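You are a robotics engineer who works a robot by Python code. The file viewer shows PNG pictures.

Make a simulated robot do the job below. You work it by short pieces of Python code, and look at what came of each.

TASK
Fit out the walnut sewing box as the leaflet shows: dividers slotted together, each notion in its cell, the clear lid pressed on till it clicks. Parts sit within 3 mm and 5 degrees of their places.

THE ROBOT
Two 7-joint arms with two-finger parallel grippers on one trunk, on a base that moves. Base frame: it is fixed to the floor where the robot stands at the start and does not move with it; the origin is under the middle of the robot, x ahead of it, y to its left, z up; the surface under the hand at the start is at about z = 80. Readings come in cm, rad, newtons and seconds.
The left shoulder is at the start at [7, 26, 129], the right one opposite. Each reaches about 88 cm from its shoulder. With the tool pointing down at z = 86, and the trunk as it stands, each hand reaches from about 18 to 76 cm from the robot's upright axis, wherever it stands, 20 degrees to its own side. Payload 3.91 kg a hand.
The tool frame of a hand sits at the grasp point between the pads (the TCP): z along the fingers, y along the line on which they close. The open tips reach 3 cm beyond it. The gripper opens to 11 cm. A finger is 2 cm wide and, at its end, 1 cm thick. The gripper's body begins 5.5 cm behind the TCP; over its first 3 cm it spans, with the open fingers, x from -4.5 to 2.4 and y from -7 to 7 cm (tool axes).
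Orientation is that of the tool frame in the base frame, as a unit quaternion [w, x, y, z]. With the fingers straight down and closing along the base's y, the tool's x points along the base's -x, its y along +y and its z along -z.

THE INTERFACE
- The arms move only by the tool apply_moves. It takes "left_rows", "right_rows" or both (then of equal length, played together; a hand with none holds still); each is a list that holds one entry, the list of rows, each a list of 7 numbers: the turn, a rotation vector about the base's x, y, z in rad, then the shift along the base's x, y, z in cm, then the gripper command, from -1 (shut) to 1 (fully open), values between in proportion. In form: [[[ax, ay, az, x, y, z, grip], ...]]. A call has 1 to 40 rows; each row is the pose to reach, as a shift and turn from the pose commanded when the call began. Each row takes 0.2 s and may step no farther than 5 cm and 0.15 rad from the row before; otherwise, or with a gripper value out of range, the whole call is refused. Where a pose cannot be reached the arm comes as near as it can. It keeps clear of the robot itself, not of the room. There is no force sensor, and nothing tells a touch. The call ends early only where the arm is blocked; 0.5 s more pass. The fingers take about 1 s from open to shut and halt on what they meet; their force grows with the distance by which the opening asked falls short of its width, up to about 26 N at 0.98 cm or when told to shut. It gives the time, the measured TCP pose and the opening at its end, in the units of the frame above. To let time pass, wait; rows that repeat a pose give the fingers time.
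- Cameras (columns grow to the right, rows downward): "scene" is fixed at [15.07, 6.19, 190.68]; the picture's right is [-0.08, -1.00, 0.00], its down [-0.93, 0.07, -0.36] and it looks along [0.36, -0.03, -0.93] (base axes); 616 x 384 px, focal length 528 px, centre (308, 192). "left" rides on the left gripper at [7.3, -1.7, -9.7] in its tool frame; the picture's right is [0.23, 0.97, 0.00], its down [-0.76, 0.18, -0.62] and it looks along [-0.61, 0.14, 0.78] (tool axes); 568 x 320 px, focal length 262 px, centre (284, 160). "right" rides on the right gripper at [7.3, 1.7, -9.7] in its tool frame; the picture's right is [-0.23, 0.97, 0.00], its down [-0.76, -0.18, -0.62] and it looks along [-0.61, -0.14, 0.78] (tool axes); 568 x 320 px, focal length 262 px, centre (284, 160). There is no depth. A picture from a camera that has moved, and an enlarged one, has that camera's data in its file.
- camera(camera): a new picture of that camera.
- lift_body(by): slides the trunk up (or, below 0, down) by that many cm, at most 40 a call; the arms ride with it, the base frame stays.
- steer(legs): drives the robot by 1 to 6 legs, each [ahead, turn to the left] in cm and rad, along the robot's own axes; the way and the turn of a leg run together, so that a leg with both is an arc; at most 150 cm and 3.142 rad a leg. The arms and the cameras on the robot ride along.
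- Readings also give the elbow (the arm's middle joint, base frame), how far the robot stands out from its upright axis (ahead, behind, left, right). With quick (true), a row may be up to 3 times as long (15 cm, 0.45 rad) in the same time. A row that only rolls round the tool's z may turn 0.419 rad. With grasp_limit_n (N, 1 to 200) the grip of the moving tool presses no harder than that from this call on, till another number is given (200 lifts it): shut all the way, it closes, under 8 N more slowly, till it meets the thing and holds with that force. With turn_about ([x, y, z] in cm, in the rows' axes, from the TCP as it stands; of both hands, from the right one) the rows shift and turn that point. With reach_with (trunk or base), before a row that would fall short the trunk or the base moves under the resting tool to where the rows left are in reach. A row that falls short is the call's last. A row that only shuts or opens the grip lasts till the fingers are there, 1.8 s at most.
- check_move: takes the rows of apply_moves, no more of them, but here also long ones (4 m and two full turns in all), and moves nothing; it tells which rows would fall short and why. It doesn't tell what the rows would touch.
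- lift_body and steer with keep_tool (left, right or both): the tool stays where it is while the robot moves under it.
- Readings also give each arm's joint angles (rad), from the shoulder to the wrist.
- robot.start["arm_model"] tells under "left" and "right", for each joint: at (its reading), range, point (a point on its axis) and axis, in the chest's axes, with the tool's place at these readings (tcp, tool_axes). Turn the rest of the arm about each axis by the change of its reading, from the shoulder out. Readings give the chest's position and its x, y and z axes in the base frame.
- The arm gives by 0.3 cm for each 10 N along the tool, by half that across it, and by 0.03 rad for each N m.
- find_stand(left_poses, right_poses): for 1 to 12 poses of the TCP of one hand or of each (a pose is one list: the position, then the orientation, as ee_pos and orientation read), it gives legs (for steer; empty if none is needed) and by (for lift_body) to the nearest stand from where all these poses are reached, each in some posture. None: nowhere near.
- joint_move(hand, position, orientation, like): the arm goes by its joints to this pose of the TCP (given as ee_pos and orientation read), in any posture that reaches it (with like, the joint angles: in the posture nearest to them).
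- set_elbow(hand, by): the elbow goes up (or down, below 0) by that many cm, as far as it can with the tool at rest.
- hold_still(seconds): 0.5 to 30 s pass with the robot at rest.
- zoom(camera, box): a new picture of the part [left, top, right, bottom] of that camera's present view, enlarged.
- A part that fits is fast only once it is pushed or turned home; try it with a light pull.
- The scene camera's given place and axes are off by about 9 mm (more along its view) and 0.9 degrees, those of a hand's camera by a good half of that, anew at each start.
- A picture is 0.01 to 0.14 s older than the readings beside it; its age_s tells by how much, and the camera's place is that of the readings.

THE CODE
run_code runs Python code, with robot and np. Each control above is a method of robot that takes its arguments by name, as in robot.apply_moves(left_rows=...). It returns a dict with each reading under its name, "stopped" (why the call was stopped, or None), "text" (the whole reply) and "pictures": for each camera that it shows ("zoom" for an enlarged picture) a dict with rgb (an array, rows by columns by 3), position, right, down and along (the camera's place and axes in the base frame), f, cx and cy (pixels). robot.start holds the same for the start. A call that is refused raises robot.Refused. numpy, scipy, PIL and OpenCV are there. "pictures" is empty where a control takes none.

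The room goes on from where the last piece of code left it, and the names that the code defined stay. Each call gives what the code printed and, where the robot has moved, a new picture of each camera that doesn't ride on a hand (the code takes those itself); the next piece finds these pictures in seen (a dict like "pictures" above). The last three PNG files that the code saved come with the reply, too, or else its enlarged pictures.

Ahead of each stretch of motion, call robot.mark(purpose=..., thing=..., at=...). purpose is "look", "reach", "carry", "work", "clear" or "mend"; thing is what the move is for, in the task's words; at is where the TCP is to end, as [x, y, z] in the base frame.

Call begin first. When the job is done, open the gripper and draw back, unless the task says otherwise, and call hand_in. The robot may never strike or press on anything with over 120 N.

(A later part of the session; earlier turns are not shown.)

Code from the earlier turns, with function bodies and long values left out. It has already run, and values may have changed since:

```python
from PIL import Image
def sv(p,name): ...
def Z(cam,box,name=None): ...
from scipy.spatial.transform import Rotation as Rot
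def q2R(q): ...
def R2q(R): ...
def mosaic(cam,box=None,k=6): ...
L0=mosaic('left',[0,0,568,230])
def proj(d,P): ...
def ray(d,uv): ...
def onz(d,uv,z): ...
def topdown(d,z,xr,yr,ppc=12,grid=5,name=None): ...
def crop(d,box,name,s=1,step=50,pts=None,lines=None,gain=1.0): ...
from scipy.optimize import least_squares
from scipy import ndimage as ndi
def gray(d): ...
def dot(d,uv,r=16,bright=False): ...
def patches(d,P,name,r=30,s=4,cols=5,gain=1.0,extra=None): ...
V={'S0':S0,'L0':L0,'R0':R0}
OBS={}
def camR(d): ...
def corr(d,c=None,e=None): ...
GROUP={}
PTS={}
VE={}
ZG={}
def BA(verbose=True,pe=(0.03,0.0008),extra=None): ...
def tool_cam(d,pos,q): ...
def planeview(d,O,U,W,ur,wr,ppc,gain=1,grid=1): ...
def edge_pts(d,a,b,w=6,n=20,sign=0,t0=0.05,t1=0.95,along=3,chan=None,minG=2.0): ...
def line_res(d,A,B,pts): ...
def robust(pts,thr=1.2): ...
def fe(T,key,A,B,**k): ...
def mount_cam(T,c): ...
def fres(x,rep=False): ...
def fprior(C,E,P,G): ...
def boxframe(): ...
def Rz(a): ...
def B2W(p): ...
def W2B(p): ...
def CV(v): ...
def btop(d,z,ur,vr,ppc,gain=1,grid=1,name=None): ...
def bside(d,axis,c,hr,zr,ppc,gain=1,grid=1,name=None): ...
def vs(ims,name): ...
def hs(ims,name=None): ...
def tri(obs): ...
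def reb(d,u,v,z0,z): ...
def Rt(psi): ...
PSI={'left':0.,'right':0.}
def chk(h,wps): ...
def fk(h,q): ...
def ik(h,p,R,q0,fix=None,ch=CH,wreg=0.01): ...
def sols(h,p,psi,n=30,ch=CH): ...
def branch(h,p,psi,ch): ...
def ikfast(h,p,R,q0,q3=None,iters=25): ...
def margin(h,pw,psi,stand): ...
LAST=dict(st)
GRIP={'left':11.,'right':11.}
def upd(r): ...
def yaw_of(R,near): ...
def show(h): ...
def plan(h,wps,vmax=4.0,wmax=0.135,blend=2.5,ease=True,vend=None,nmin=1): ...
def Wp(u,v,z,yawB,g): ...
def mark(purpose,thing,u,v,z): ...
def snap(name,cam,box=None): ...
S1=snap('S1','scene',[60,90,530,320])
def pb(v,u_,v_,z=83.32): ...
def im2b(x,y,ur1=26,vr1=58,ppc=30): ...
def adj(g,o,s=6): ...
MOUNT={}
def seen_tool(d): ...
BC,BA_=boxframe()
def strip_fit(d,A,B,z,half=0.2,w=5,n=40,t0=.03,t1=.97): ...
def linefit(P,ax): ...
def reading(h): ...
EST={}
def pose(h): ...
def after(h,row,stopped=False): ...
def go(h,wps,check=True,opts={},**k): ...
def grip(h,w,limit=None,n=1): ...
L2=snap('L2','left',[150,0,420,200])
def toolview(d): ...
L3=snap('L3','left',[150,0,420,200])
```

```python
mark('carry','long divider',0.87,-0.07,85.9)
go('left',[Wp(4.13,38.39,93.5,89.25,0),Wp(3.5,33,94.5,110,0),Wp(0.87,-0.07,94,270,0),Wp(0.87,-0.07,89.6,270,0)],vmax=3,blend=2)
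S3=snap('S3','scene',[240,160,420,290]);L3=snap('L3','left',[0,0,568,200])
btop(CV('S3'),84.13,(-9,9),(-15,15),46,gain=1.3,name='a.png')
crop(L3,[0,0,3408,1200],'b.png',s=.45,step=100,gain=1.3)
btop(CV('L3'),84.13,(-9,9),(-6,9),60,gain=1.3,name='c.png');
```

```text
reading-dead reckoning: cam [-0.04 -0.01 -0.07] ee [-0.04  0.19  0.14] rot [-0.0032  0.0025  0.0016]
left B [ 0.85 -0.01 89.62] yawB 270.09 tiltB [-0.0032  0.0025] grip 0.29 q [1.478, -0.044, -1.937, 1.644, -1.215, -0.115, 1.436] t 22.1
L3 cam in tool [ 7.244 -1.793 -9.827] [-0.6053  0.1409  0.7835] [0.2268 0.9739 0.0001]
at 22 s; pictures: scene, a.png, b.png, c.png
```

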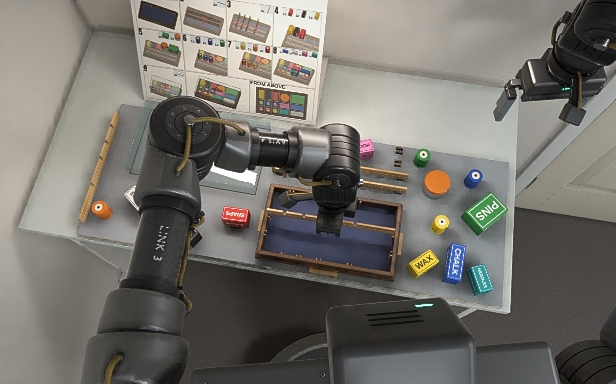

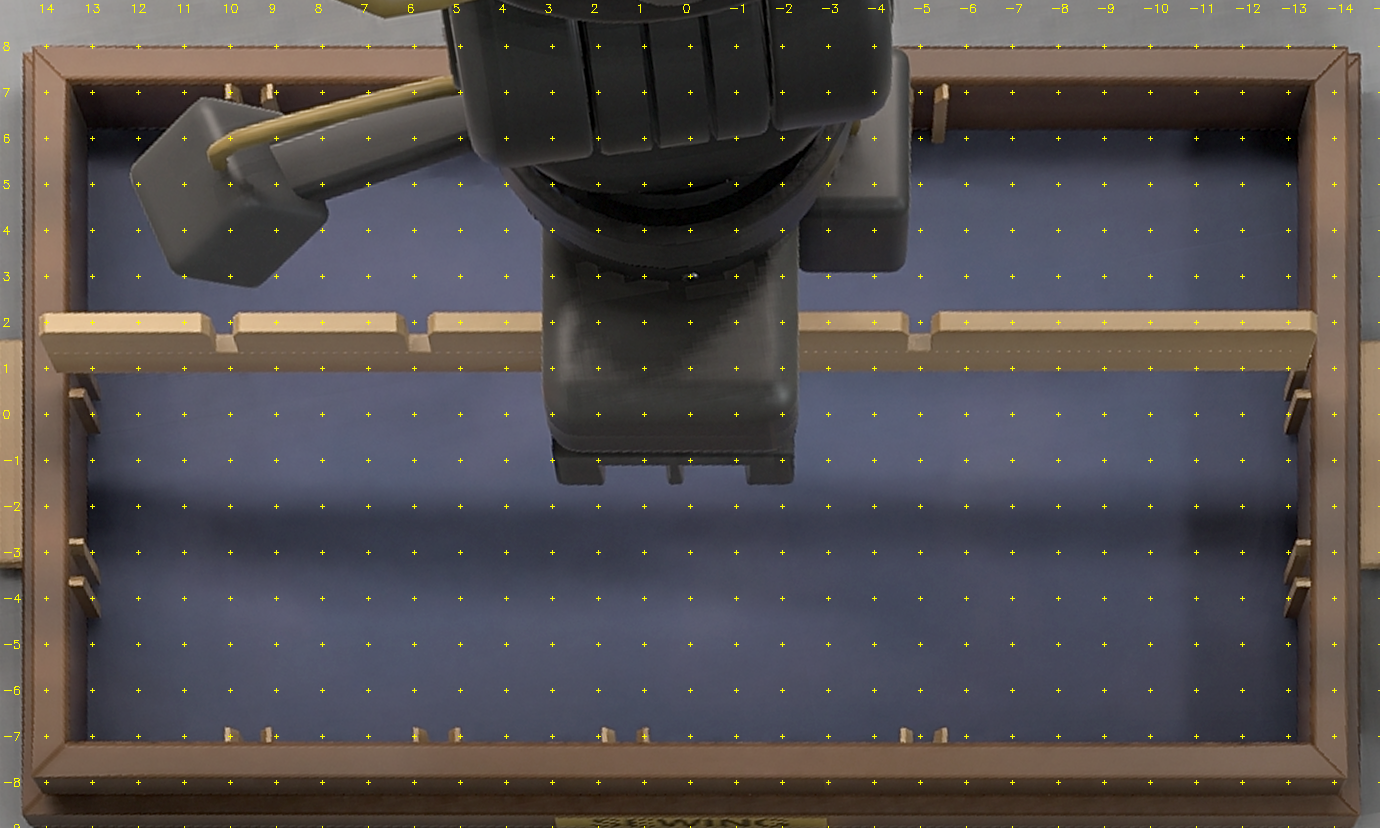

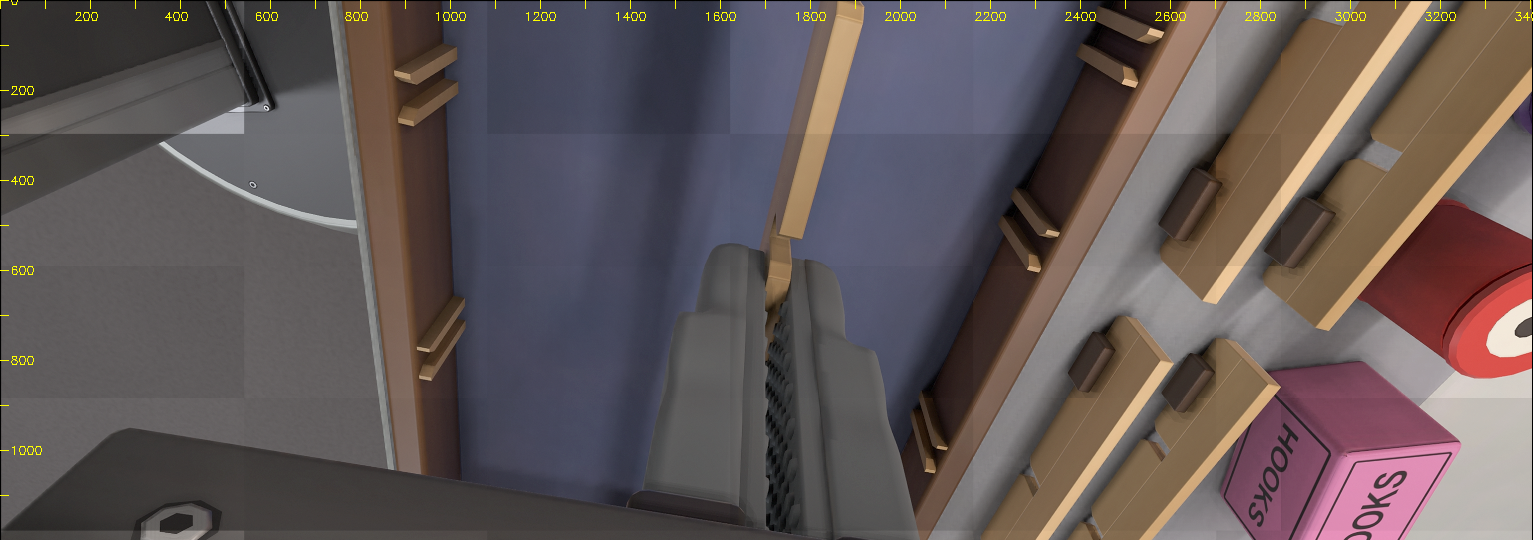

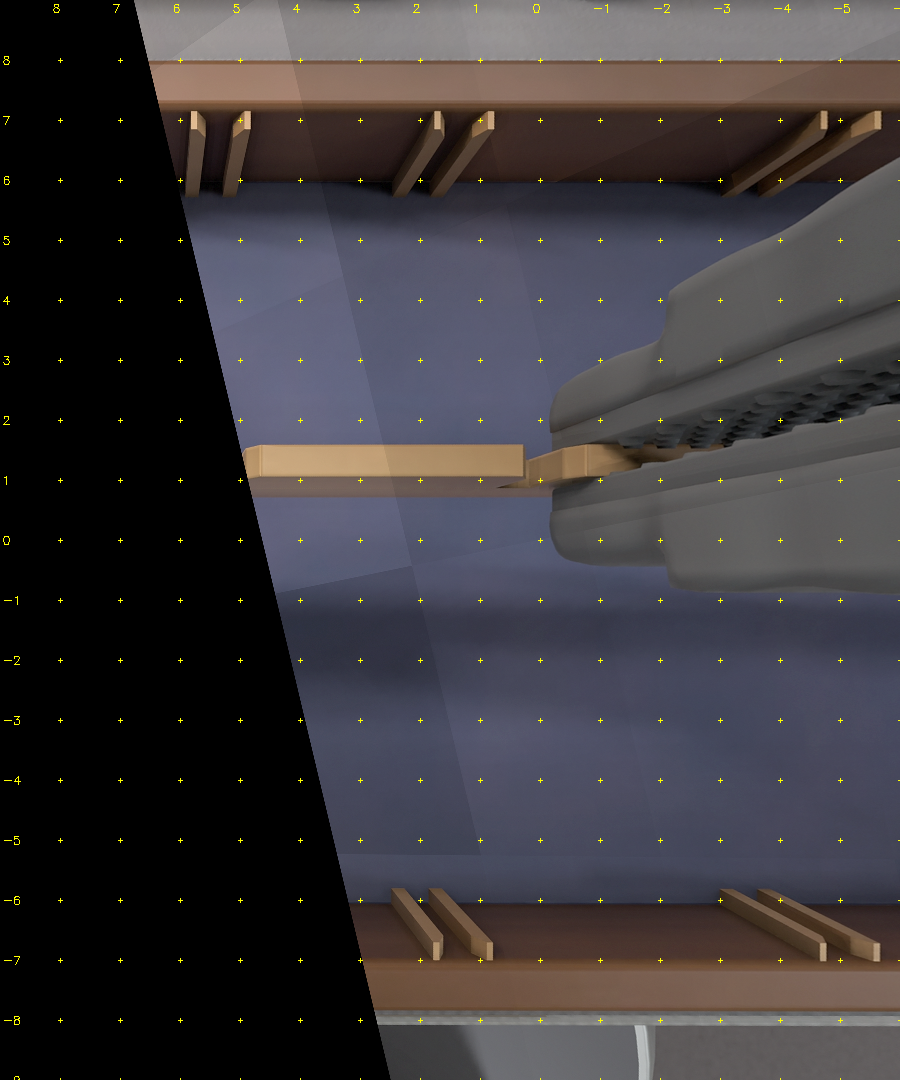

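```python
def blob(d,u,v,z,du,dv,R=.35,ppc=100):
    """bright rectangle du x dv near box (u,v) at height z -> pixel position"""
    im=btop(d,z,(u-R,u+R),(v-R,v+R),ppc,grid=0).astype(np.float32);g=im[...,0]*.7+im[...,1]*.3
    if (g==0).mean()>.02: return None,0
    k=lambda a,b:ndi.uniform_filter(g,(int(a*ppc)|1,int(b*ppc)|1),mode='nearest')
    sc=ndi.gaussian_filter(k(du,dv)-k(du+.12,dv+.12),1.5);m=int(.1*ppc)
    s2=sc[m:-m,m:-m];i,j=np.unravel_index(np.argmax(s2),s2.shape);i+=m;j+=m
    return tuple(proj(d,B2W([u+R-(i+.5)/ppc,v+R-(j+.5)/ppc,z]))),float(sc[i,j])
RIB={}
for i,v in enumerate((9.6,5.5,1.4,-5.1)):
    for s in(-1,1):
        RIB['rb%d%+d'%(i,s)]=(7.02,v+.44*s,.3,.1);RIB['rf%d%+d'%(i,s)]=(-6.98,v+.44*s,.3,.1)
for i,u in enumerate((.87,-3.23)):
    for s in(-1,1):
        RIB['rl%d%+d'%(i,s)]=(u+.44*s,13.35,.1,.3);RIB['rr%d%+d'%(i,s)]=(u+.44*s,-13.35,.1,.3)
G={}
for v in('S1','L0','L3'):
    G[v]={}
    for k,(u,vv,du,dv) in RIB.items():
        uv,sc=blob(CV(v),u,vv,84.05,du,dv)
        if uv is not None and sc>8: G[v][k]=uv
patches(S1,G['S1'],'a.png',r=14,s=6,cols=8);patches(L0,G['L0'],'b.png',r=14,s=6,cols=8);patches(L3,G['L3'],'c.png',r=28,s=3,cols=8)
for seg in(((.87,13.2),(.87,3.3)),((.87,-2.8),(.87,-13.2))):
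    for P in strip_fit(CV('S3'),*seg,87.87):
        k=linefit(P,1);print(len(P),'u at ends',np.round(np.polyval(k,[seg[0][1],seg[1][1]]),3))
```

```text
35 u at ends [0.581 0.599]
35 u at ends [0.985 0.993]
37 u at ends [0.616 0.633]
38 u at ends [1.003 1.032]
at 22 s; pictures: a.png, b.png, c.png
```

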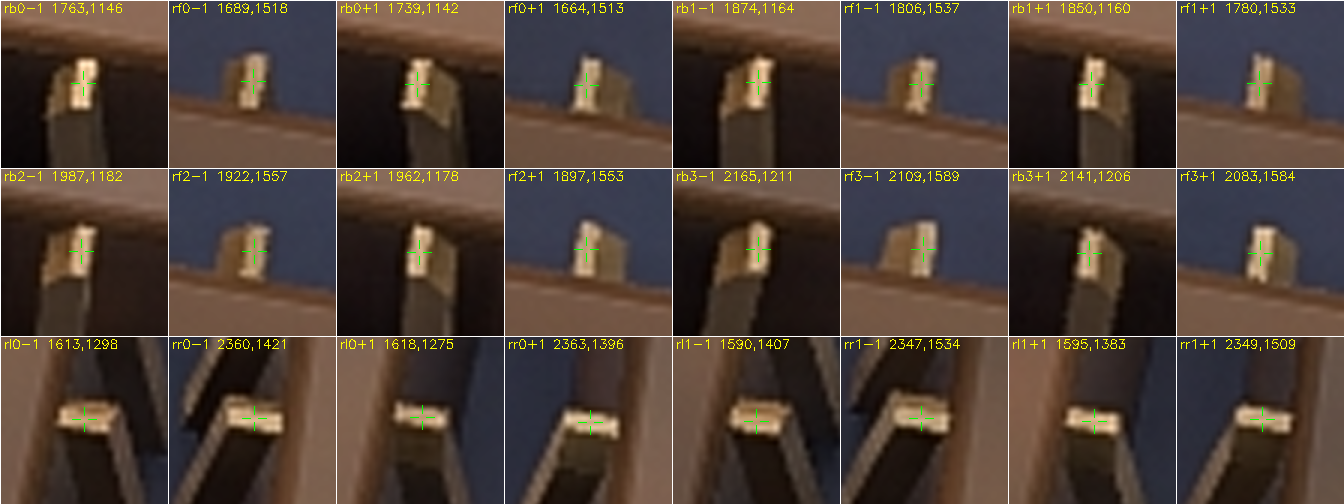

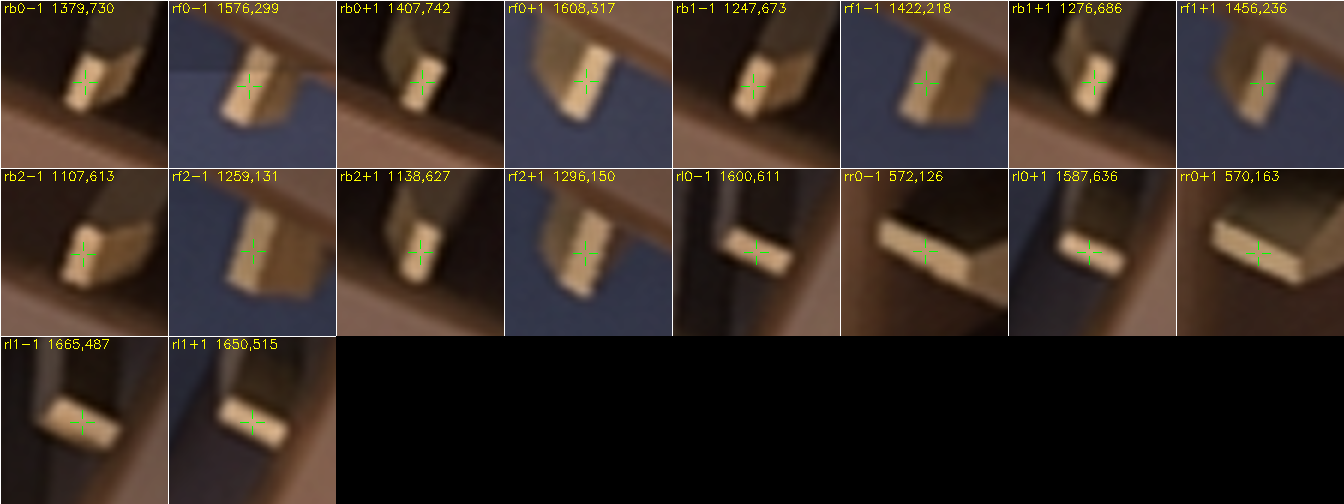

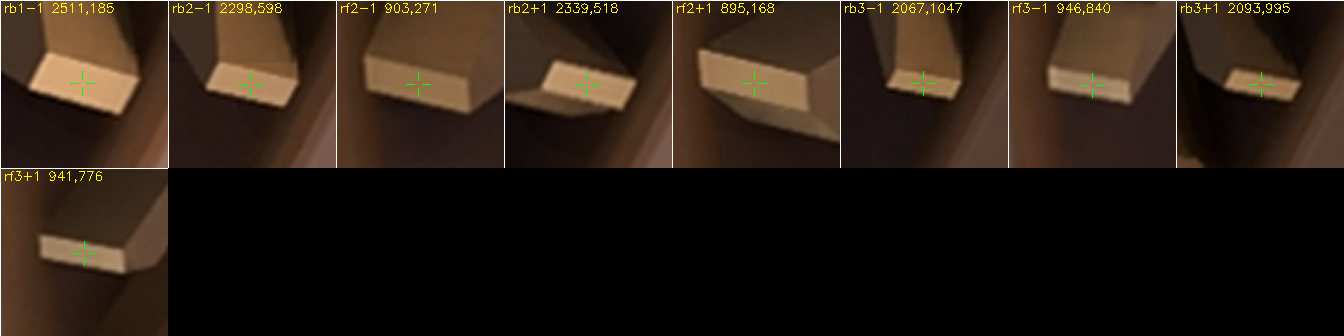

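```python
G['L0'].pop('rr0-1');G['L0'].pop('rr0+1')
for v in G:
    OBS.setdefault(v,{}).update(G[v])
for k in RIB: GROUP[k]='rib'
g3={k:tuple(proj(CV('L3'),PTS[k])) for k in('D1r','D2r','D3l','D4l')}
def corner(d,P,dirs,w=9,L=.35):
    ls=[]
    for dv in dirs:
        a_,b_=proj(d,[P,P+Rz(BA_)@np.array(dv)]);p=robust(edge_pts(d,a_,b_,w=w,n=14,t0=.25,t1=.9,along=2),.8)
        c=p.mean(0);t=np.linalg.svd(p-c)[2][0];ls.append((c,t))
    (c1,t1),(c2,t2)=ls;s_=np.linalg.solve(np.c_[t1,-t2],c2-c1);return tuple(c1+s_[0]*t1)
patches(L3,g3,'c.png',r=30,s=5)
VE.pop('L3',None)
Ps=BA(extra=fprior,pe=(0.08,0.001))
BC,BA_=boxframe();print(BC,np.degrees(BA_))
for k in RIB: print(k,np.round(W2B(PTS[k]),3),end='; ')
p,R=seen_tool(CV('L3'));print('\ntool',W2B(p),yaw_of(R,255)-np.degrees(BA_),Rot.from_matrix(R@Rt(yaw_of(R,255)).T).as_rotvec()@Rz(BA_))
```

```text
S0 rms 0.14 {}
L0 rms 0.20 {}
R0 rms 0.16 {}
S1 rms 0.11 {}
L1 rms 0.27 {}
R1 rms 0.05 {}
L3 rms 0.10 {}
scene [ 0.4548  0.062  -0.5602 -0.0037 -0.0106  0.0029] +- [0.2515 0.2667 0.17   0.0024 0.0021 0.0009]
left [ 0.0413  0.4459  0.6109 -0.0051  0.0048 -0.0002] +- [0.0489 0.077  0.1035 0.0013 0.0011 0.0009]
right [-0.3691  0.2499 -0.3832  0.0095 -0.0025 -0.0068] +- [0.0655 0.0841 0.1135 0.0017 0.001  0.0009]
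{'div': (np.float64(83.45), np.float64(0.14)), 'elastic': (np.float64(84.98), np.float64(0.15)), 'rib': (np.float64(84.03), np.float64(0.14)), 'rim': (np.float64(84.13), np.float64(0.17)), 'spool': (np.float64(84.98), np.float64(0.14))}
L0 [ 0.0559 -0.012   0.014   0.     -0.0004 -0.    ]
R0 [-0.0098 -0.025   0.0236 -0.0002  0.      0.0003]
L1 [-0.0125 -0.0167 -0.0654 -0.0004 -0.      0.0001]
R1 [-0.0259  0.0013 -0.0127  0.      0.0002 -0.0002]
L3 [-0.0009  0.0676  0.0323  0.0002 -0.     -0.    ]
[46.72170165 -0.24254611 84.12703152] -14.309553136695145
rb0-1 [ 7.046  9.141 84.032]; rf0-1 [-6.954  9.161 84.032]; rb0+1 [ 7.046 10.042 84.032]; rf0+1 [-6.954 10.057 84.032]; rb1-1 [ 7.043  5.039 84.032]; rf1-1 [-6.954  5.059 84.032]; rb1+1 [ 7.04   5.94  84.032]; rf1+1 [-6.955  5.955 84.032]; rb2-1 [ 7.04   0.938 84.032]; rf2-1 [-6.951  0.958 84.031]; rb2+1 [ 7.041  1.842 84.032]; rf2+1 [-6.951  1.852 84.031]; rb3-1 [ 7.037 -5.568 84.032]; rf3-1 [-6.959 -5.55  84.032]; rb3+1 [ 7.04  -4.666 84.032]; rf3+1 [-6.959 -4.647 84.032]; rl0-1 [ 0.458 13.353 84.032]; rr0-1 [  0.438 -13.354  84.032]; rl0+1 [ 1.348 13.343 84.032]; rr0+1 [  1.338 -13.354  84.032]; rl1-1 [-3.643 13.349 84.032]; rr1-1 [ -3.662 -13.355  84.032]; rl1+1 [-2.753 13.343 84.032]; rr1+1 [ -2.772 -13.345  84.032]; 
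tool [ 0.79418182  0.10444862 89.59045133] 270.08766742118837 [-0.00270885  0.00257197 -0.        ]
at 22 s; pictures: c.png
```

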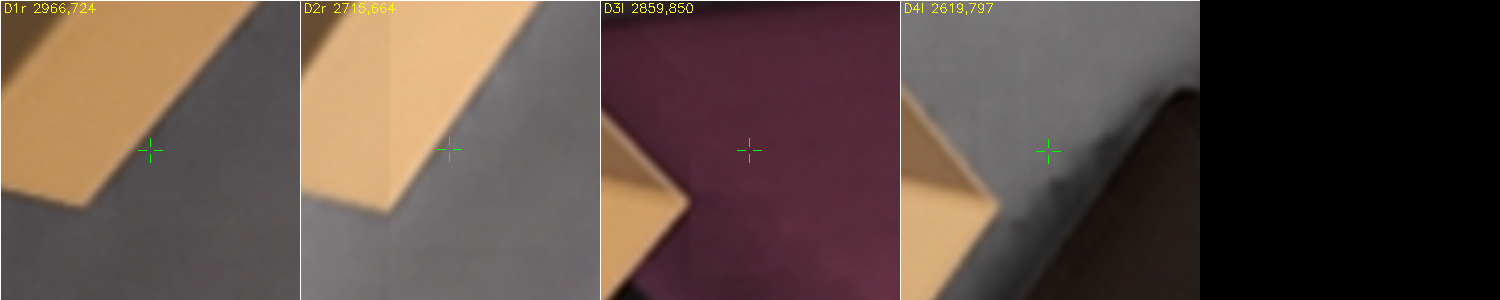

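```python
RIBM={}
for i,v in enumerate((9.6,5.5,1.4,-5.1)):
    for s in(-1,1):
        RIBM['rb%d%+d'%(i,s)]=(7.0,v+.45*s,.3,.1);RIBM['rf%d%+d'%(i,s)]=(-7.0,v+.45*s,.3,.1)
for i,u in enumerate((.85,-3.25)):
    for s in(-1,1):
        RIBM['rl%d%+d'%(i,s)]=(u+.45*s,13.35,.1,.3);RIBM['rr%d%+d'%(i,s)]=(u+.45*s,-13.35,.1,.3)
def boxframe():
    A=np.array([RIBM[k][:2] for k in RIBM]);Bm=np.array([PTS[k][:2] for k in RIBM])
    a0,b0=A.mean(0),Bm.mean(0);H=(A-a0).T@(Bm-b0);th=np.arctan2(H[0,1]-H[1,0],H[0,0]+H[1,1])
    return np.r_[b0-Rz(th)[:2,:2]@a0,ZG['rim']],th
BC,BA_=boxframe();print(BC,np.degrees(BA_));ZR=ZG['rib']
def est_cam(d,h):
    p,R=pose(h);pm,Rm=MOUNT[h];Rc=R@Rm
    return dict(rgb=d['rgb'],f=d['f'],cx=d['cx'],cy=d['cy'],cam=h,position=p+R@pm,right=Rc[:,0],down=Rc[:,1],along=Rc[:,2])
def pert(d,e):
    o=dict(d);Rr=Rot.from_rotvec(e[3:]).as_matrix();o['position']=d['position']+e[:3]
    for k in('right','down','along'):o[k]=Rr@d[k]
    return o
HV={}
def vfix(h,name,box=[0,0,568,200],skip=(),setest=True,d=None):
    if d is None: d=mosaic(h,box);V[name]=d
    c=est_cam(d,h);obs={}
    for k,(u,vv,du,dv) in RIBM.items():
        uv0=proj(c,B2W([u,vv,ZR]))
        if k in skip or not(20<uv0[0]<3390 and 20<uv0[1]<1200) or (B2W([u,vv,ZR])-c['position'])@c['along']<0: continue
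        uv,sc=blob(c,u,vv,ZR,du,dv,R=.4)
        if uv is not None and sc>8: obs[k]=uv
    ks=list(obs)
    P=B2W([[RIBM[k][0],RIBM[k][1],ZR] for k in ks]) if ks else None;U=np.array([obs[k] for k in ks])
    if len(ks)<2: print('few ribs',ks);HV[name]=c;return c
    # consensus on the horizontal shift
    dl=onz(c,U,ZR)-P;best=max(range(len(ks)),key=lambda i:(np.linalg.norm(dl-dl[i],axis=1)<.09).sum()-.01*np.linalg.norm(dl[i]))
    m=np.linalg.norm(dl-dl[best],axis=1)<.13
    for it in range(3):
        f=lambda e:np.r_[((proj(pert(c,e),P[m])-U[m])/1.2).ravel(),e[:3]/[.15,.15,.08],e[3:]/.0012]
        s=least_squares(f,np.zeros(6),loss='soft_l1',x_scale=[.1]*3+[.001]*3)
        er=np.linalg.norm(proj(pert(c,s.x),P)-U,axis=1);m=er<4.5
        if m.sum()<2: break
    c2=pert(c,s.x);p,R=seen_tool(c2);HV[name]=c2
    print('  vfix',name,'ribs',int(m.sum()),'/',len(ks),'rms %.1f'%np.sqrt((er[m]**2).mean()),'shift',np.round((p-pose(h)[0])@Rz(BA_),3),np.round(s.x[3:]@Rz(BA_),4))
    if setest and m.sum()>=3: EST[h]=[p,R,.015**2];show(h)
    return c2
vfix('left','L3',d=L3)
def held_long(sv,u,ztop):
    out=[]
    for seg in(((u,13.2),(u,3.3)),((u,-2.8),(u,-13.2))):
        Ps_=strip_fit(CV(sv),*seg,ztop,w=6);out.append(np.mean([np.polyval(linefit(P,1),seg[0][1] if seg[0][1]>0 else seg[1][1]) for P in Ps_]))
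    d=CV(sv);ends=[]
    for s,uu in((1,out[0]),(-1,out[1])):
        a_,b_=proj(d,B2W([[uu-.18,s*13.4,ztop-.2],[uu+.18,s*13.4,ztop-.2]]))
        p=edge_pts(d,a_,b_,w=9,n=5,t0=.3,t1=.7,along=1);ends.append(W2B(onz(d,p,ztop-.2))[:,1].mean() if len(p) else np.nan)
    print('  scene: u left %.3f right %.3f; v ends'%tuple(out),np.round(ends,3),'centre %.3f'%np.mean(ends))
held_long('S3',.8,pose('left')[0][2]-1.75)
mark('carry','long divider',0.85,-0.07,85.9)
go('left',[Wp(0.85,-0.08,88.8,270,0)],vmax=.5,nmin=2)
vfix('left','L4');S4=snap('S4','scene',[240,160,420,290]);held_long('S4',.85,pose('left')[0][2]-1.75)
hs([btop(CV('S4'),84.35,(-1,3),(11,15),130,gain=1.3,grid=.5),btop(CV('S4'),84.35,(-1,3),(-15,-11),130,gain=1.3,grid=.5)],'a.png')
Image.fromarray(planeview(toolview(V['L4']),[0,0,1.75],[1,0,0],[0,1,0],(-4,7),(-2,2),110)).save('c.png')
```

```text
[46.76192611 -0.25590158 84.12716132] -14.352160598108936
  vfix L3 ribs 10 / 10 rms 0.5 shift [-0.056  0.059 -0.021] [0.0011 0.0003 0.0001]
left B [ 0.75  0.11 89.6 ] yawB 270.15 tiltB [-0.0022  0.0028] grip 0.29 q [1.478, -0.044, -1.937, 1.644, -1.215, -0.115, 1.436] t 22.1
  scene: u left 0.733 right 0.805; v ends [ 13.495 -13.112] centre 0.191
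  reading-dead reckoning: cam [ 0.04 -0.05 -0.12] ee [ 0.16 -0.11  0.1 ] rot [-0.0024  0.0029  0.0028]
left B [ 0.86 -0.08 88.8 ] yawB 270.16 tiltB [-0.0024  0.0029] grip 0.29 q [1.463, -0.054, -1.946, 1.62, -1.206, -0.124, 1.422] t 23.4
  vfix L4 ribs 10 / 10 rms 0.5 shift [ 0.02  -0.064 -0.005] [ 0.0006 -0.0002 -0.0004]
left B [ 0.88 -0.15 88.79] yawB 270.14 tiltB [-0.0018  0.0028] grip 0.29 q [1.463, -0.054, -1.946, 1.62, -1.206, -0.124, 1.422] t 23.4
  scene: u left 0.844 right 0.927; v ends [ 13.357 -13.375] centre -0.009
at 23 s; pictures: scene, a.png, c.png
```

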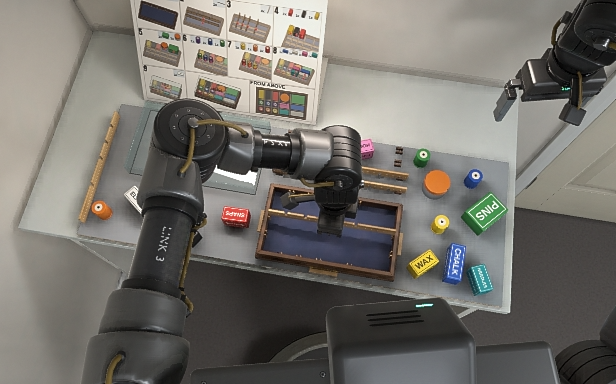

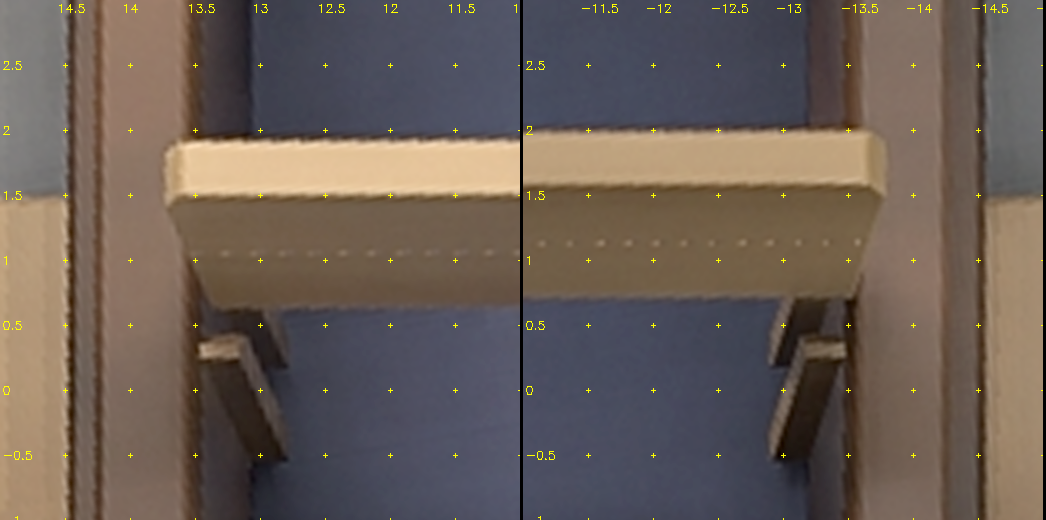

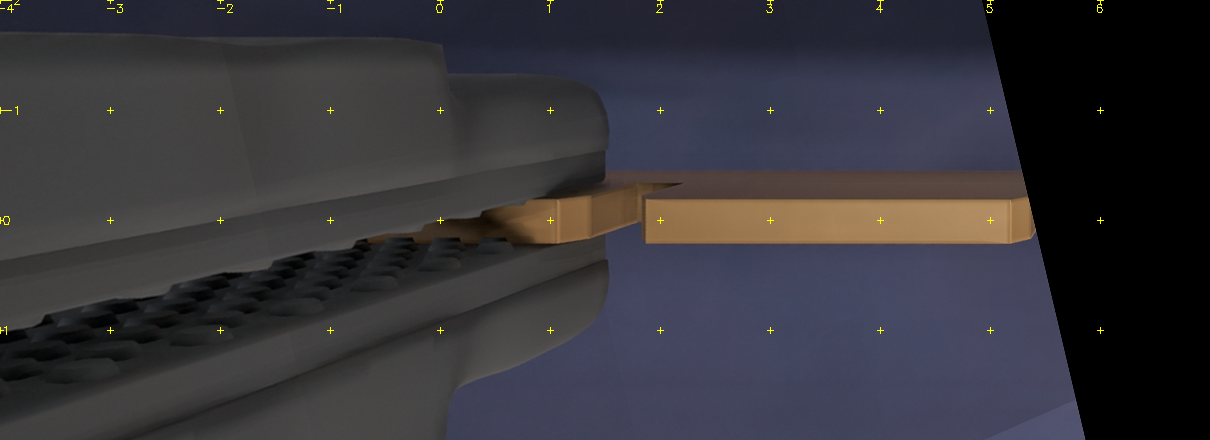

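```python
go('left',[Wp(0.86,-0.08,88.65,270,0),Wp(0.86,-0.08,87.8,270,0)],vmax=.35,blend=0,ease=False)
vfix('left','L4');S4=snap('S4','scene',[240,160,420,290]);held_long('S4',.85,pose('left')[0][2]-1.75)
hs([btop(CV('S4'),84.03,(-1,3),(11,15),130,gain=1.3,grid=.5),btop(CV('S4'),84.03,(-1,3),(-15,-11),130,gain=1.3,grid=.5)],'a.png')
Image.fromarray(planeview(toolview(V['L4']),[0,0,1.75],[1,0,0],[0,1,0],(-4,7),(-2,2),110)).save('c.png')
```

```text
reading-dead reckoning: cam [ 0.09  0.11 -0.13] ee [0.09 0.06 0.13] rot [ 0.0034  0.0003 -0.    ]
left B [ 0.87 -0.07 87.8 ] yawB 270.00 tiltB [0.0034 0.0003] grip 0.29 q [1.459, -0.061, -1.974, 1.607, -1.183, -0.126, 1.417] t 24.4
  vfix L4 ribs 10 / 10 rms 0.5 shift [ 0.025  0.024 -0.017] [0.0004 0.0001 0.0016]
left B [ 0.89 -0.05 87.78] yawB 270.09 tiltB [0.0037 0.0004] grip 0.29 q [1.459, -0.061, -1.974, 1.607, -1.183, -0.126, 1.417] t 24.4
  scene: u left 0.934 right 0.941; v ends [ 13.481 -13.39 ] centre 0.045
at 24 s; pictures: scene, a.png, c.png
```

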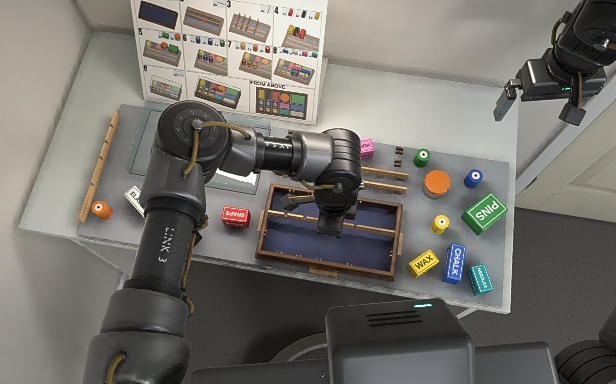

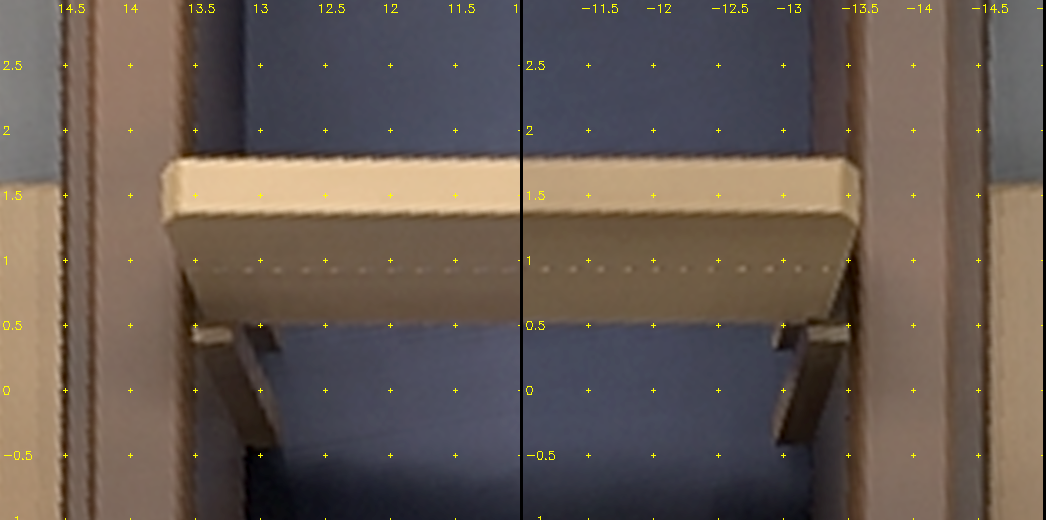

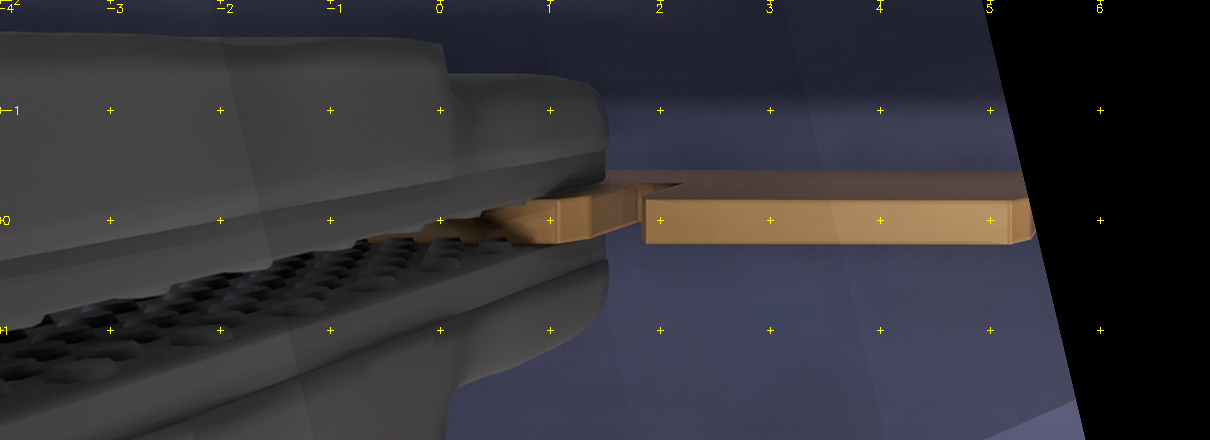

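```python
CROT={}
def plan(h,wps,vmax=4.0,wmax=0.135,blend=2.5,ease=True,nmin=1,level=None):
    p0,R0=pose(h);ps0=yaw_of(R0,PSI[h]);tilt=Rot.from_matrix(Rt(ps0)@R0.T).as_rotvec()
    # small wrist errors are friction, not aim: leave them alone unless asked
    if level is None: level=np.linalg.norm(tilt)>.009
    if not level:
        tilt=tilt*0
        if abs(ps0-PSI[h])<.5: ps0=PSI[h]
    X=np.array([np.r_[p0,np.radians(ps0),GRIP[h]]]+[np.r_[p,np.radians(ps),g] for p,ps,g in wps])
    segs=[max(np.linalg.norm((B-A)[:3])/vmax,abs((B-A)[3])/wmax,1e-3) for A,B in zip(X[:-1],X[1:])]
    ts=np.r_[0,np.cumsum(segs)];dt=.02;tt=np.arange(0,ts[-1]+dt,dt)
    Y=np.stack([np.interp(tt,ts,X[:,k]) for k in range(5)],1)
    w=int((blend if len(wps)>1 else 0)/vmax/dt*2)
    if w>1:
        Y=np.vstack([np.repeat(Y[:1],w,0),Y,np.repeat(Y[-1:],w,0)]);Y=ndi.uniform_filter1d(Y,w,axis=0,mode='nearest')
    ds=np.maximum(np.linalg.norm(np.diff(Y[:,:3],axis=0),axis=1)/vmax,np.abs(np.diff(Y[:,3]))/wmax)+1e-9
    s=np.r_[0,np.cumsum(ds)];S=s[-1]
    n=max(nmin,int(np.ceil(S+(1.75 if ease and S>1 else 0))))
    v=np.ones(n)
    if ease and n>=3:
        v[0]=.45;v[-1]=.3
        if n>=5:v[1]=.85;v[-2]=.7
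    u=np.cumsum(v)/v.sum()*S
    Z_=np.stack([np.interp(u,s,Y[:,k]) for k in range(5)],1);Z_[-1]=X[-1]
    rows=[]
    for i,z in enumerate(Z_):
        f=min(1,(i+1)/max(1,n*.6));dpsi=z[3]-X[0,3]
        rv=Rot.from_matrix(Rz(dpsi)@Rot.from_rotvec(tilt*f).as_matrix()).as_rotvec()
        if abs(dpsi)>2.5:
            ang=np.linalg.norm(rv);ax=rv/ang
            rv=min([ax*(ang+2*np.pi*k) for k in(-1,0,1)],key=lambda r:abs(r[2]-dpsi))
        rows.append([float(x) for x in np.r_[rv,z[:3]-p0,np.clip(z[4]/11*2-1,-1,1)]])
    return rows
mark('work','long divider',0.85,-0.07,85.9)
go('left',[Wp(0.86,-0.08,85.6,270,0)],vmax=.6,level=True)
zc=pose('left')[0][2]
vfix('left','L4',setest=False);S4=snap('S4','scene',[240,160,420,290]);held_long('S4',.85,84.13)
hs([btop(CV('S4'),84.03,(-1,3),(11,15),130,gain=1.3,grid=.5),btop(CV('S4'),84.03,(-1,3),(-15,-11),130,gain=1.3,grid=.5)],'a.png')
Image.fromarray(planeview(toolview(V['L4']),[0,0,1.75],[1,0,0],[0,1,0],(-4,7),(-2,2),110)).save('c.png')
```

```text
reading-dead reckoning: cam [ 0.04 -0.1   0.04] ee [-0.01 -0.06  0.26] rot [ 0.0018 -0.0015  0.0051]
left B [ 0.86 -0.09 85.61] yawB 270.29 tiltB [ 0.0018 -0.0015] grip 0.29 q [1.419, -0.072, -1.997, 1.56, -1.161, -0.15, 1.388] t 25.8
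  vfix L4 ribs 7 / 7 rms 1.1 shift [-0.    -0.038  0.139] [ 0.0008 -0.0003 -0.0019]
  scene: u left 0.877 right 0.902; v ends [ 13.227 -13.366] centre -0.069
at 26 s; pictures: scene, a.png, c.png
```

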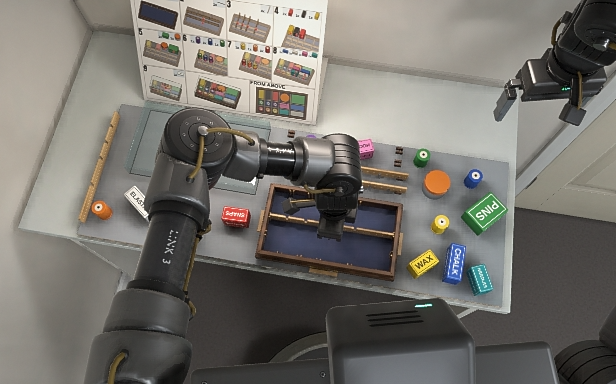

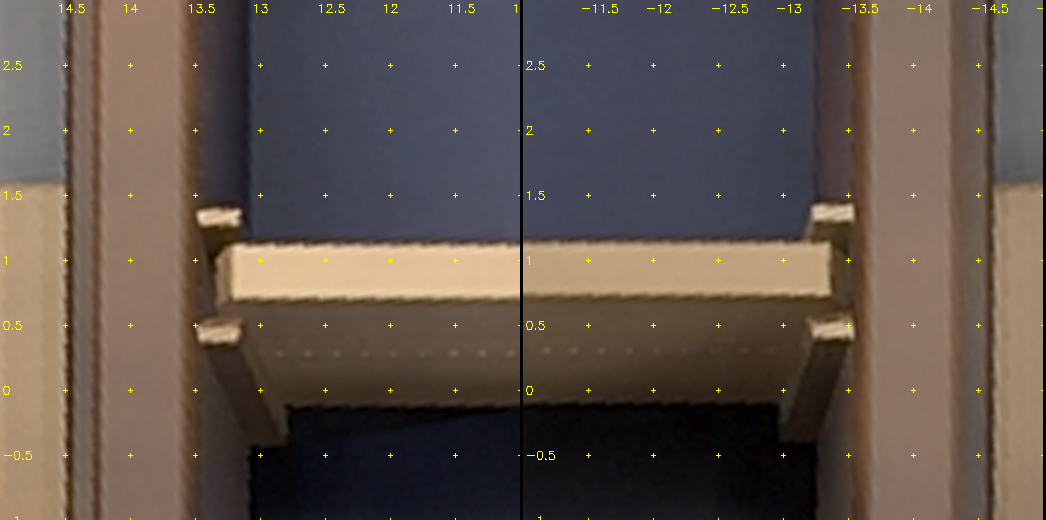

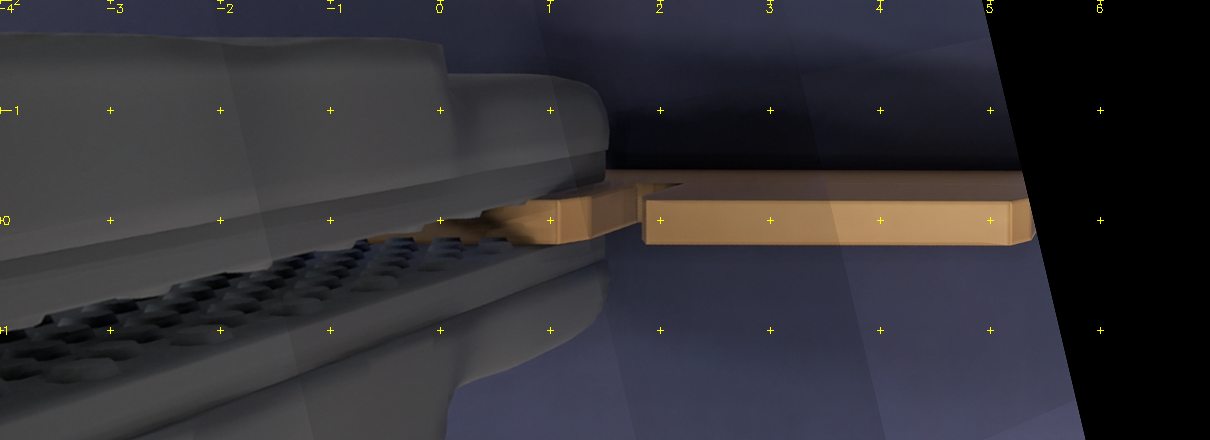

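```python
for v,seg in(('S1',((-6.5,53.65),(7,53.7))),('S4',((-6.5,53.65),(19.5,53.8)))):
    if v=='S4': V['S4']=S4=snap('S4','scene',[60,90,240,250])
    for P in strip_fit(CV(v),*seg,83.45,w=6):
        k=linefit(P,0);print(v,len(P),'v at 6.5: %.3f'%np.polyval(k,6.5),'slope %.4f'%k[0])
print(W2B(PTS['Bn']))
hs([btop(CV('S4'),83.45,(-8,-4),(52,55),130,gain=1.3,grid=.5),btop(CV('S4'),83.45,(17,21),(52,55),130,gain=1.3,grid=.5)],'a.png')
wps=[Wp(0.86,-0.08,92,270,2),Wp(6.5,53.75,92.5,180,2),Wp(6.5,53.75,85,180,2)]
rows=plan('left',wps);print(len(rows),robot.check_move(left_rows=[rows])['text'])
```

```text
S1 37 v at 6.5: 53.518 slope 0.0088
S1 38 v at 6.5: 53.925 slope 0.0086
S4 34 v at 6.5: 53.517 slope 0.0086
S4 36 v at 6.5: 53.924 slope 0.0083
[-6.87105518 53.81964361 83.45435378]
19 every row is in reach
at 26 s; pictures: scene, a.png
```

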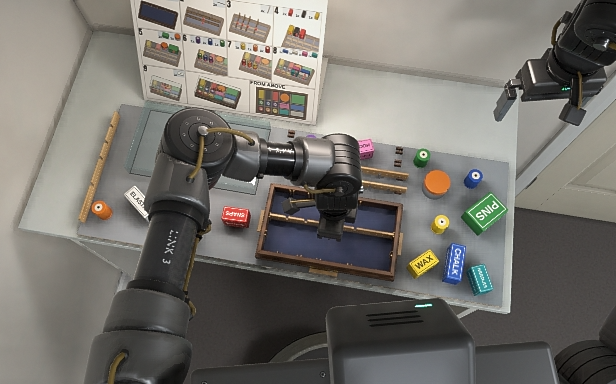

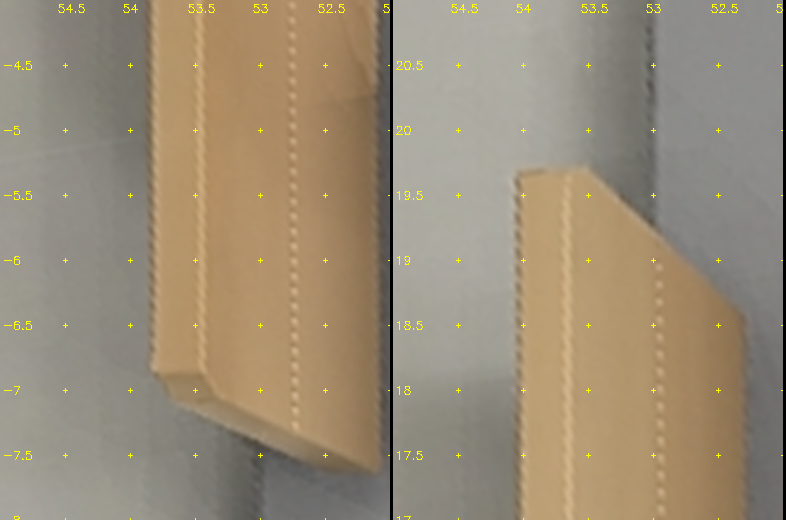

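```python
def Wp(u,v,z,yawB,g,sp=3.5): return (B2W([u,v,z]),yawB+np.degrees(BA_),g,sp)
def plan(h,wps,wmax=0.135,win=2.0,level=None):
    """wps: (world pos, yaw, opening, speed in cm/row on the way to it); corners rounded over win rows"""
    p0,R0=pose(h);ps0=yaw_of(R0,PSI[h]);tilt=Rot.from_matrix(Rt(ps0)@R0.T).as_rotvec()
    if level is None: level=np.linalg.norm(tilt)>.009
    if not level:
        tilt=tilt*0
        if abs(ps0-PSI[h])<.5: ps0=PSI[h]
    X=np.array([np.r_[p0,np.radians(ps0),GRIP[h]]]+[np.r_[w[0],np.radians(w[1]),w[2]] for w in wps])
    segs=[max(np.linalg.norm((B-A)[:3])/w[3],abs((B-A)[3])/wmax,.05) for A,B,w in zip(X[:-1],X[1:],wps)]
    ts=np.r_[0,np.cumsum(segs)];win=min(win,ts[-1]);T=ts[-1]+win;n=max(1,int(np.ceil(T-1e-6)))
    off=np.linspace(-win,0,41);Z_=[]
    for t in np.arange(1,n+1)*T/n: Z_.append([np.interp(t+off,ts,X[:,k]).mean() for k in range(5)])
    Z_=np.array(Z_);Z_[-1]=X[-1];rows=[]
    for i,z in enumerate(Z_):
        f=min(1,(i+1)/max(1,n*.6));dpsi=z[3]-X[0,3]
        rv=Rot.from_matrix(Rz(dpsi)@Rot.from_rotvec(tilt*f).as_matrix()).as_rotvec()
        if abs(dpsi)>2.5:
            ang=np.linalg.norm(rv);ax=rv/ang
            rv=min([ax*(ang+2*np.pi*k) for k in(-1,0,1)],key=lambda r:abs(r[2]-dpsi))
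        rows.append([float(x) for x in np.r_[rv,z[:3]-p0,np.clip(z[4]/11*2-1,-1,1)]])
    return rows
mark('clear','long divider',0.86,-0.08,92)
grip('left',2.0)
mark('reach','long divider',6.405,53.72,85)
go('left',[Wp(0.86,-0.08,92.5,270,2.0,2.5),Wp(6.405,53.72,92.5,180.49,2.4,4),Wp(6.405,53.72,87.5,180.49,2.4,1.5)])
L5=snap('L5','left',[150,0,420,200]);c=est_cam(L5,'left')
btop(c,83.45,(2,16),(50,57),80,name='a.png');
```

```text
left opening 2.0
  reading-dead reckoning: cam [-0.06 -0.13 -0.11] ee [-0.03  0.09  0.17] rot [-0.0025  0.0033 -0.0071]
left B [ 6.38 53.71 87.52] yawB 180.38 tiltB [-0.004   0.0015] grip 2.3 q [1.461, 0.572, -2.22, 0.684, -1.005, 0.464, -1.538] t 32.4
L5 cam in tool [ 7.218 -1.642 -9.76 ] [-0.6055  0.141   0.7832] [0.2269 0.9739 0.0002]
at 32 s; pictures: scene, a.png
```

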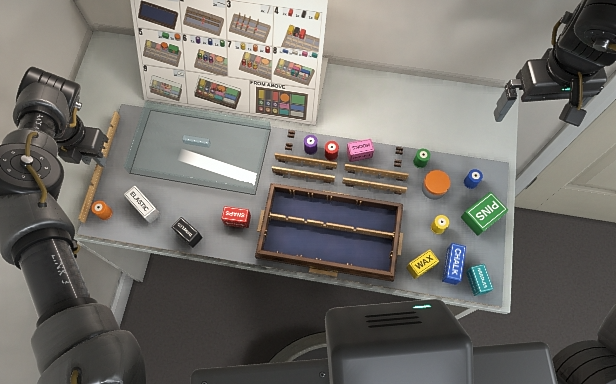

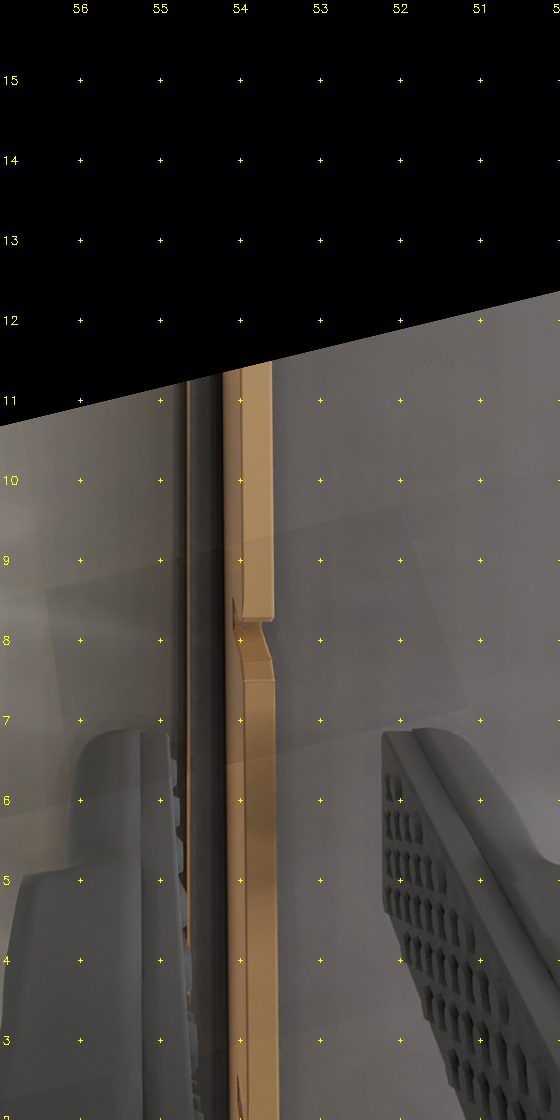

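```python
go('left',[Wp(6.49,53.76,84.9,180.49,2.4,1.0)],win=1)
grip('left',0)
mark('carry','long divider',-3.25,0,85.6)
go('left',[Wp(6.49,53.76,93.5,180.49,0,2.2),Wp(-3.25,0,93.5,270,0,3.5),Wp(-3.25,0,89,270,0,1.5)])
vfix('left','L6');S4=snap('S4','scene',[240,160,420,290]);held_long('S4',-3.25,pose('left')[0][2]-1.45)
zb=pose('left')[0][2]-4.15
hs([btop(CV('S4'),zb,(-5,-1),(11,15),130,gain=1.3,grid=.5),btop(CV('S4'),zb,(-5,-1),(-15,-11),130,gain=1.3,grid=.5)],'a.png')
Image.fromarray(planeview(toolview(V['L6']),[0,0,1.45],[1,0,0],[0,1,0],(-4,7),(-2,2),110)).save('c.png')
```

```text
reading-dead reckoning: cam [ 0.09 -0.01 -0.08] ee [0.07 0.21 0.09] rot [ 0.0006  0.     -0.0015]
left B [ 6.52 53.8  84.9 ] yawB 180.29 tiltB [-0.0034  0.0015] grip 2.3 q [1.389, 0.518, -2.257, 0.565, -0.953, 0.527, -1.541] t 33.8
left opening 0.32
  reading-dead reckoning: cam [-0.04 -0.05 -0.07] ee [-0.    0.08  0.15] rot [0.0031 0.0014 0.0007]
left B [-3.26  0.01 89.02] yawB 269.84 tiltB [ 0.0015 -0.002 ] grip 0.31 q [1.51, -0.052, -1.997, 1.813, -1.175, -0.159, 1.595] t 39.9
  vfix L6 ribs 10 / 10 rms 0.6 shift [-0.091 -0.008  0.006] [0.0003 0.0001 0.    ]
left B [-3.35  0.   89.03] yawB 269.84 tiltB [ 0.0018 -0.0019] grip 0.31 q [1.51, -0.052, -1.997, 1.813, -1.175, -0.159, 1.595] t 39.9
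  scene: u left -3.243 right -3.312; v ends [    nan -13.438] centre nan
at 40 s; pictures: scene, a.png, c.png
```

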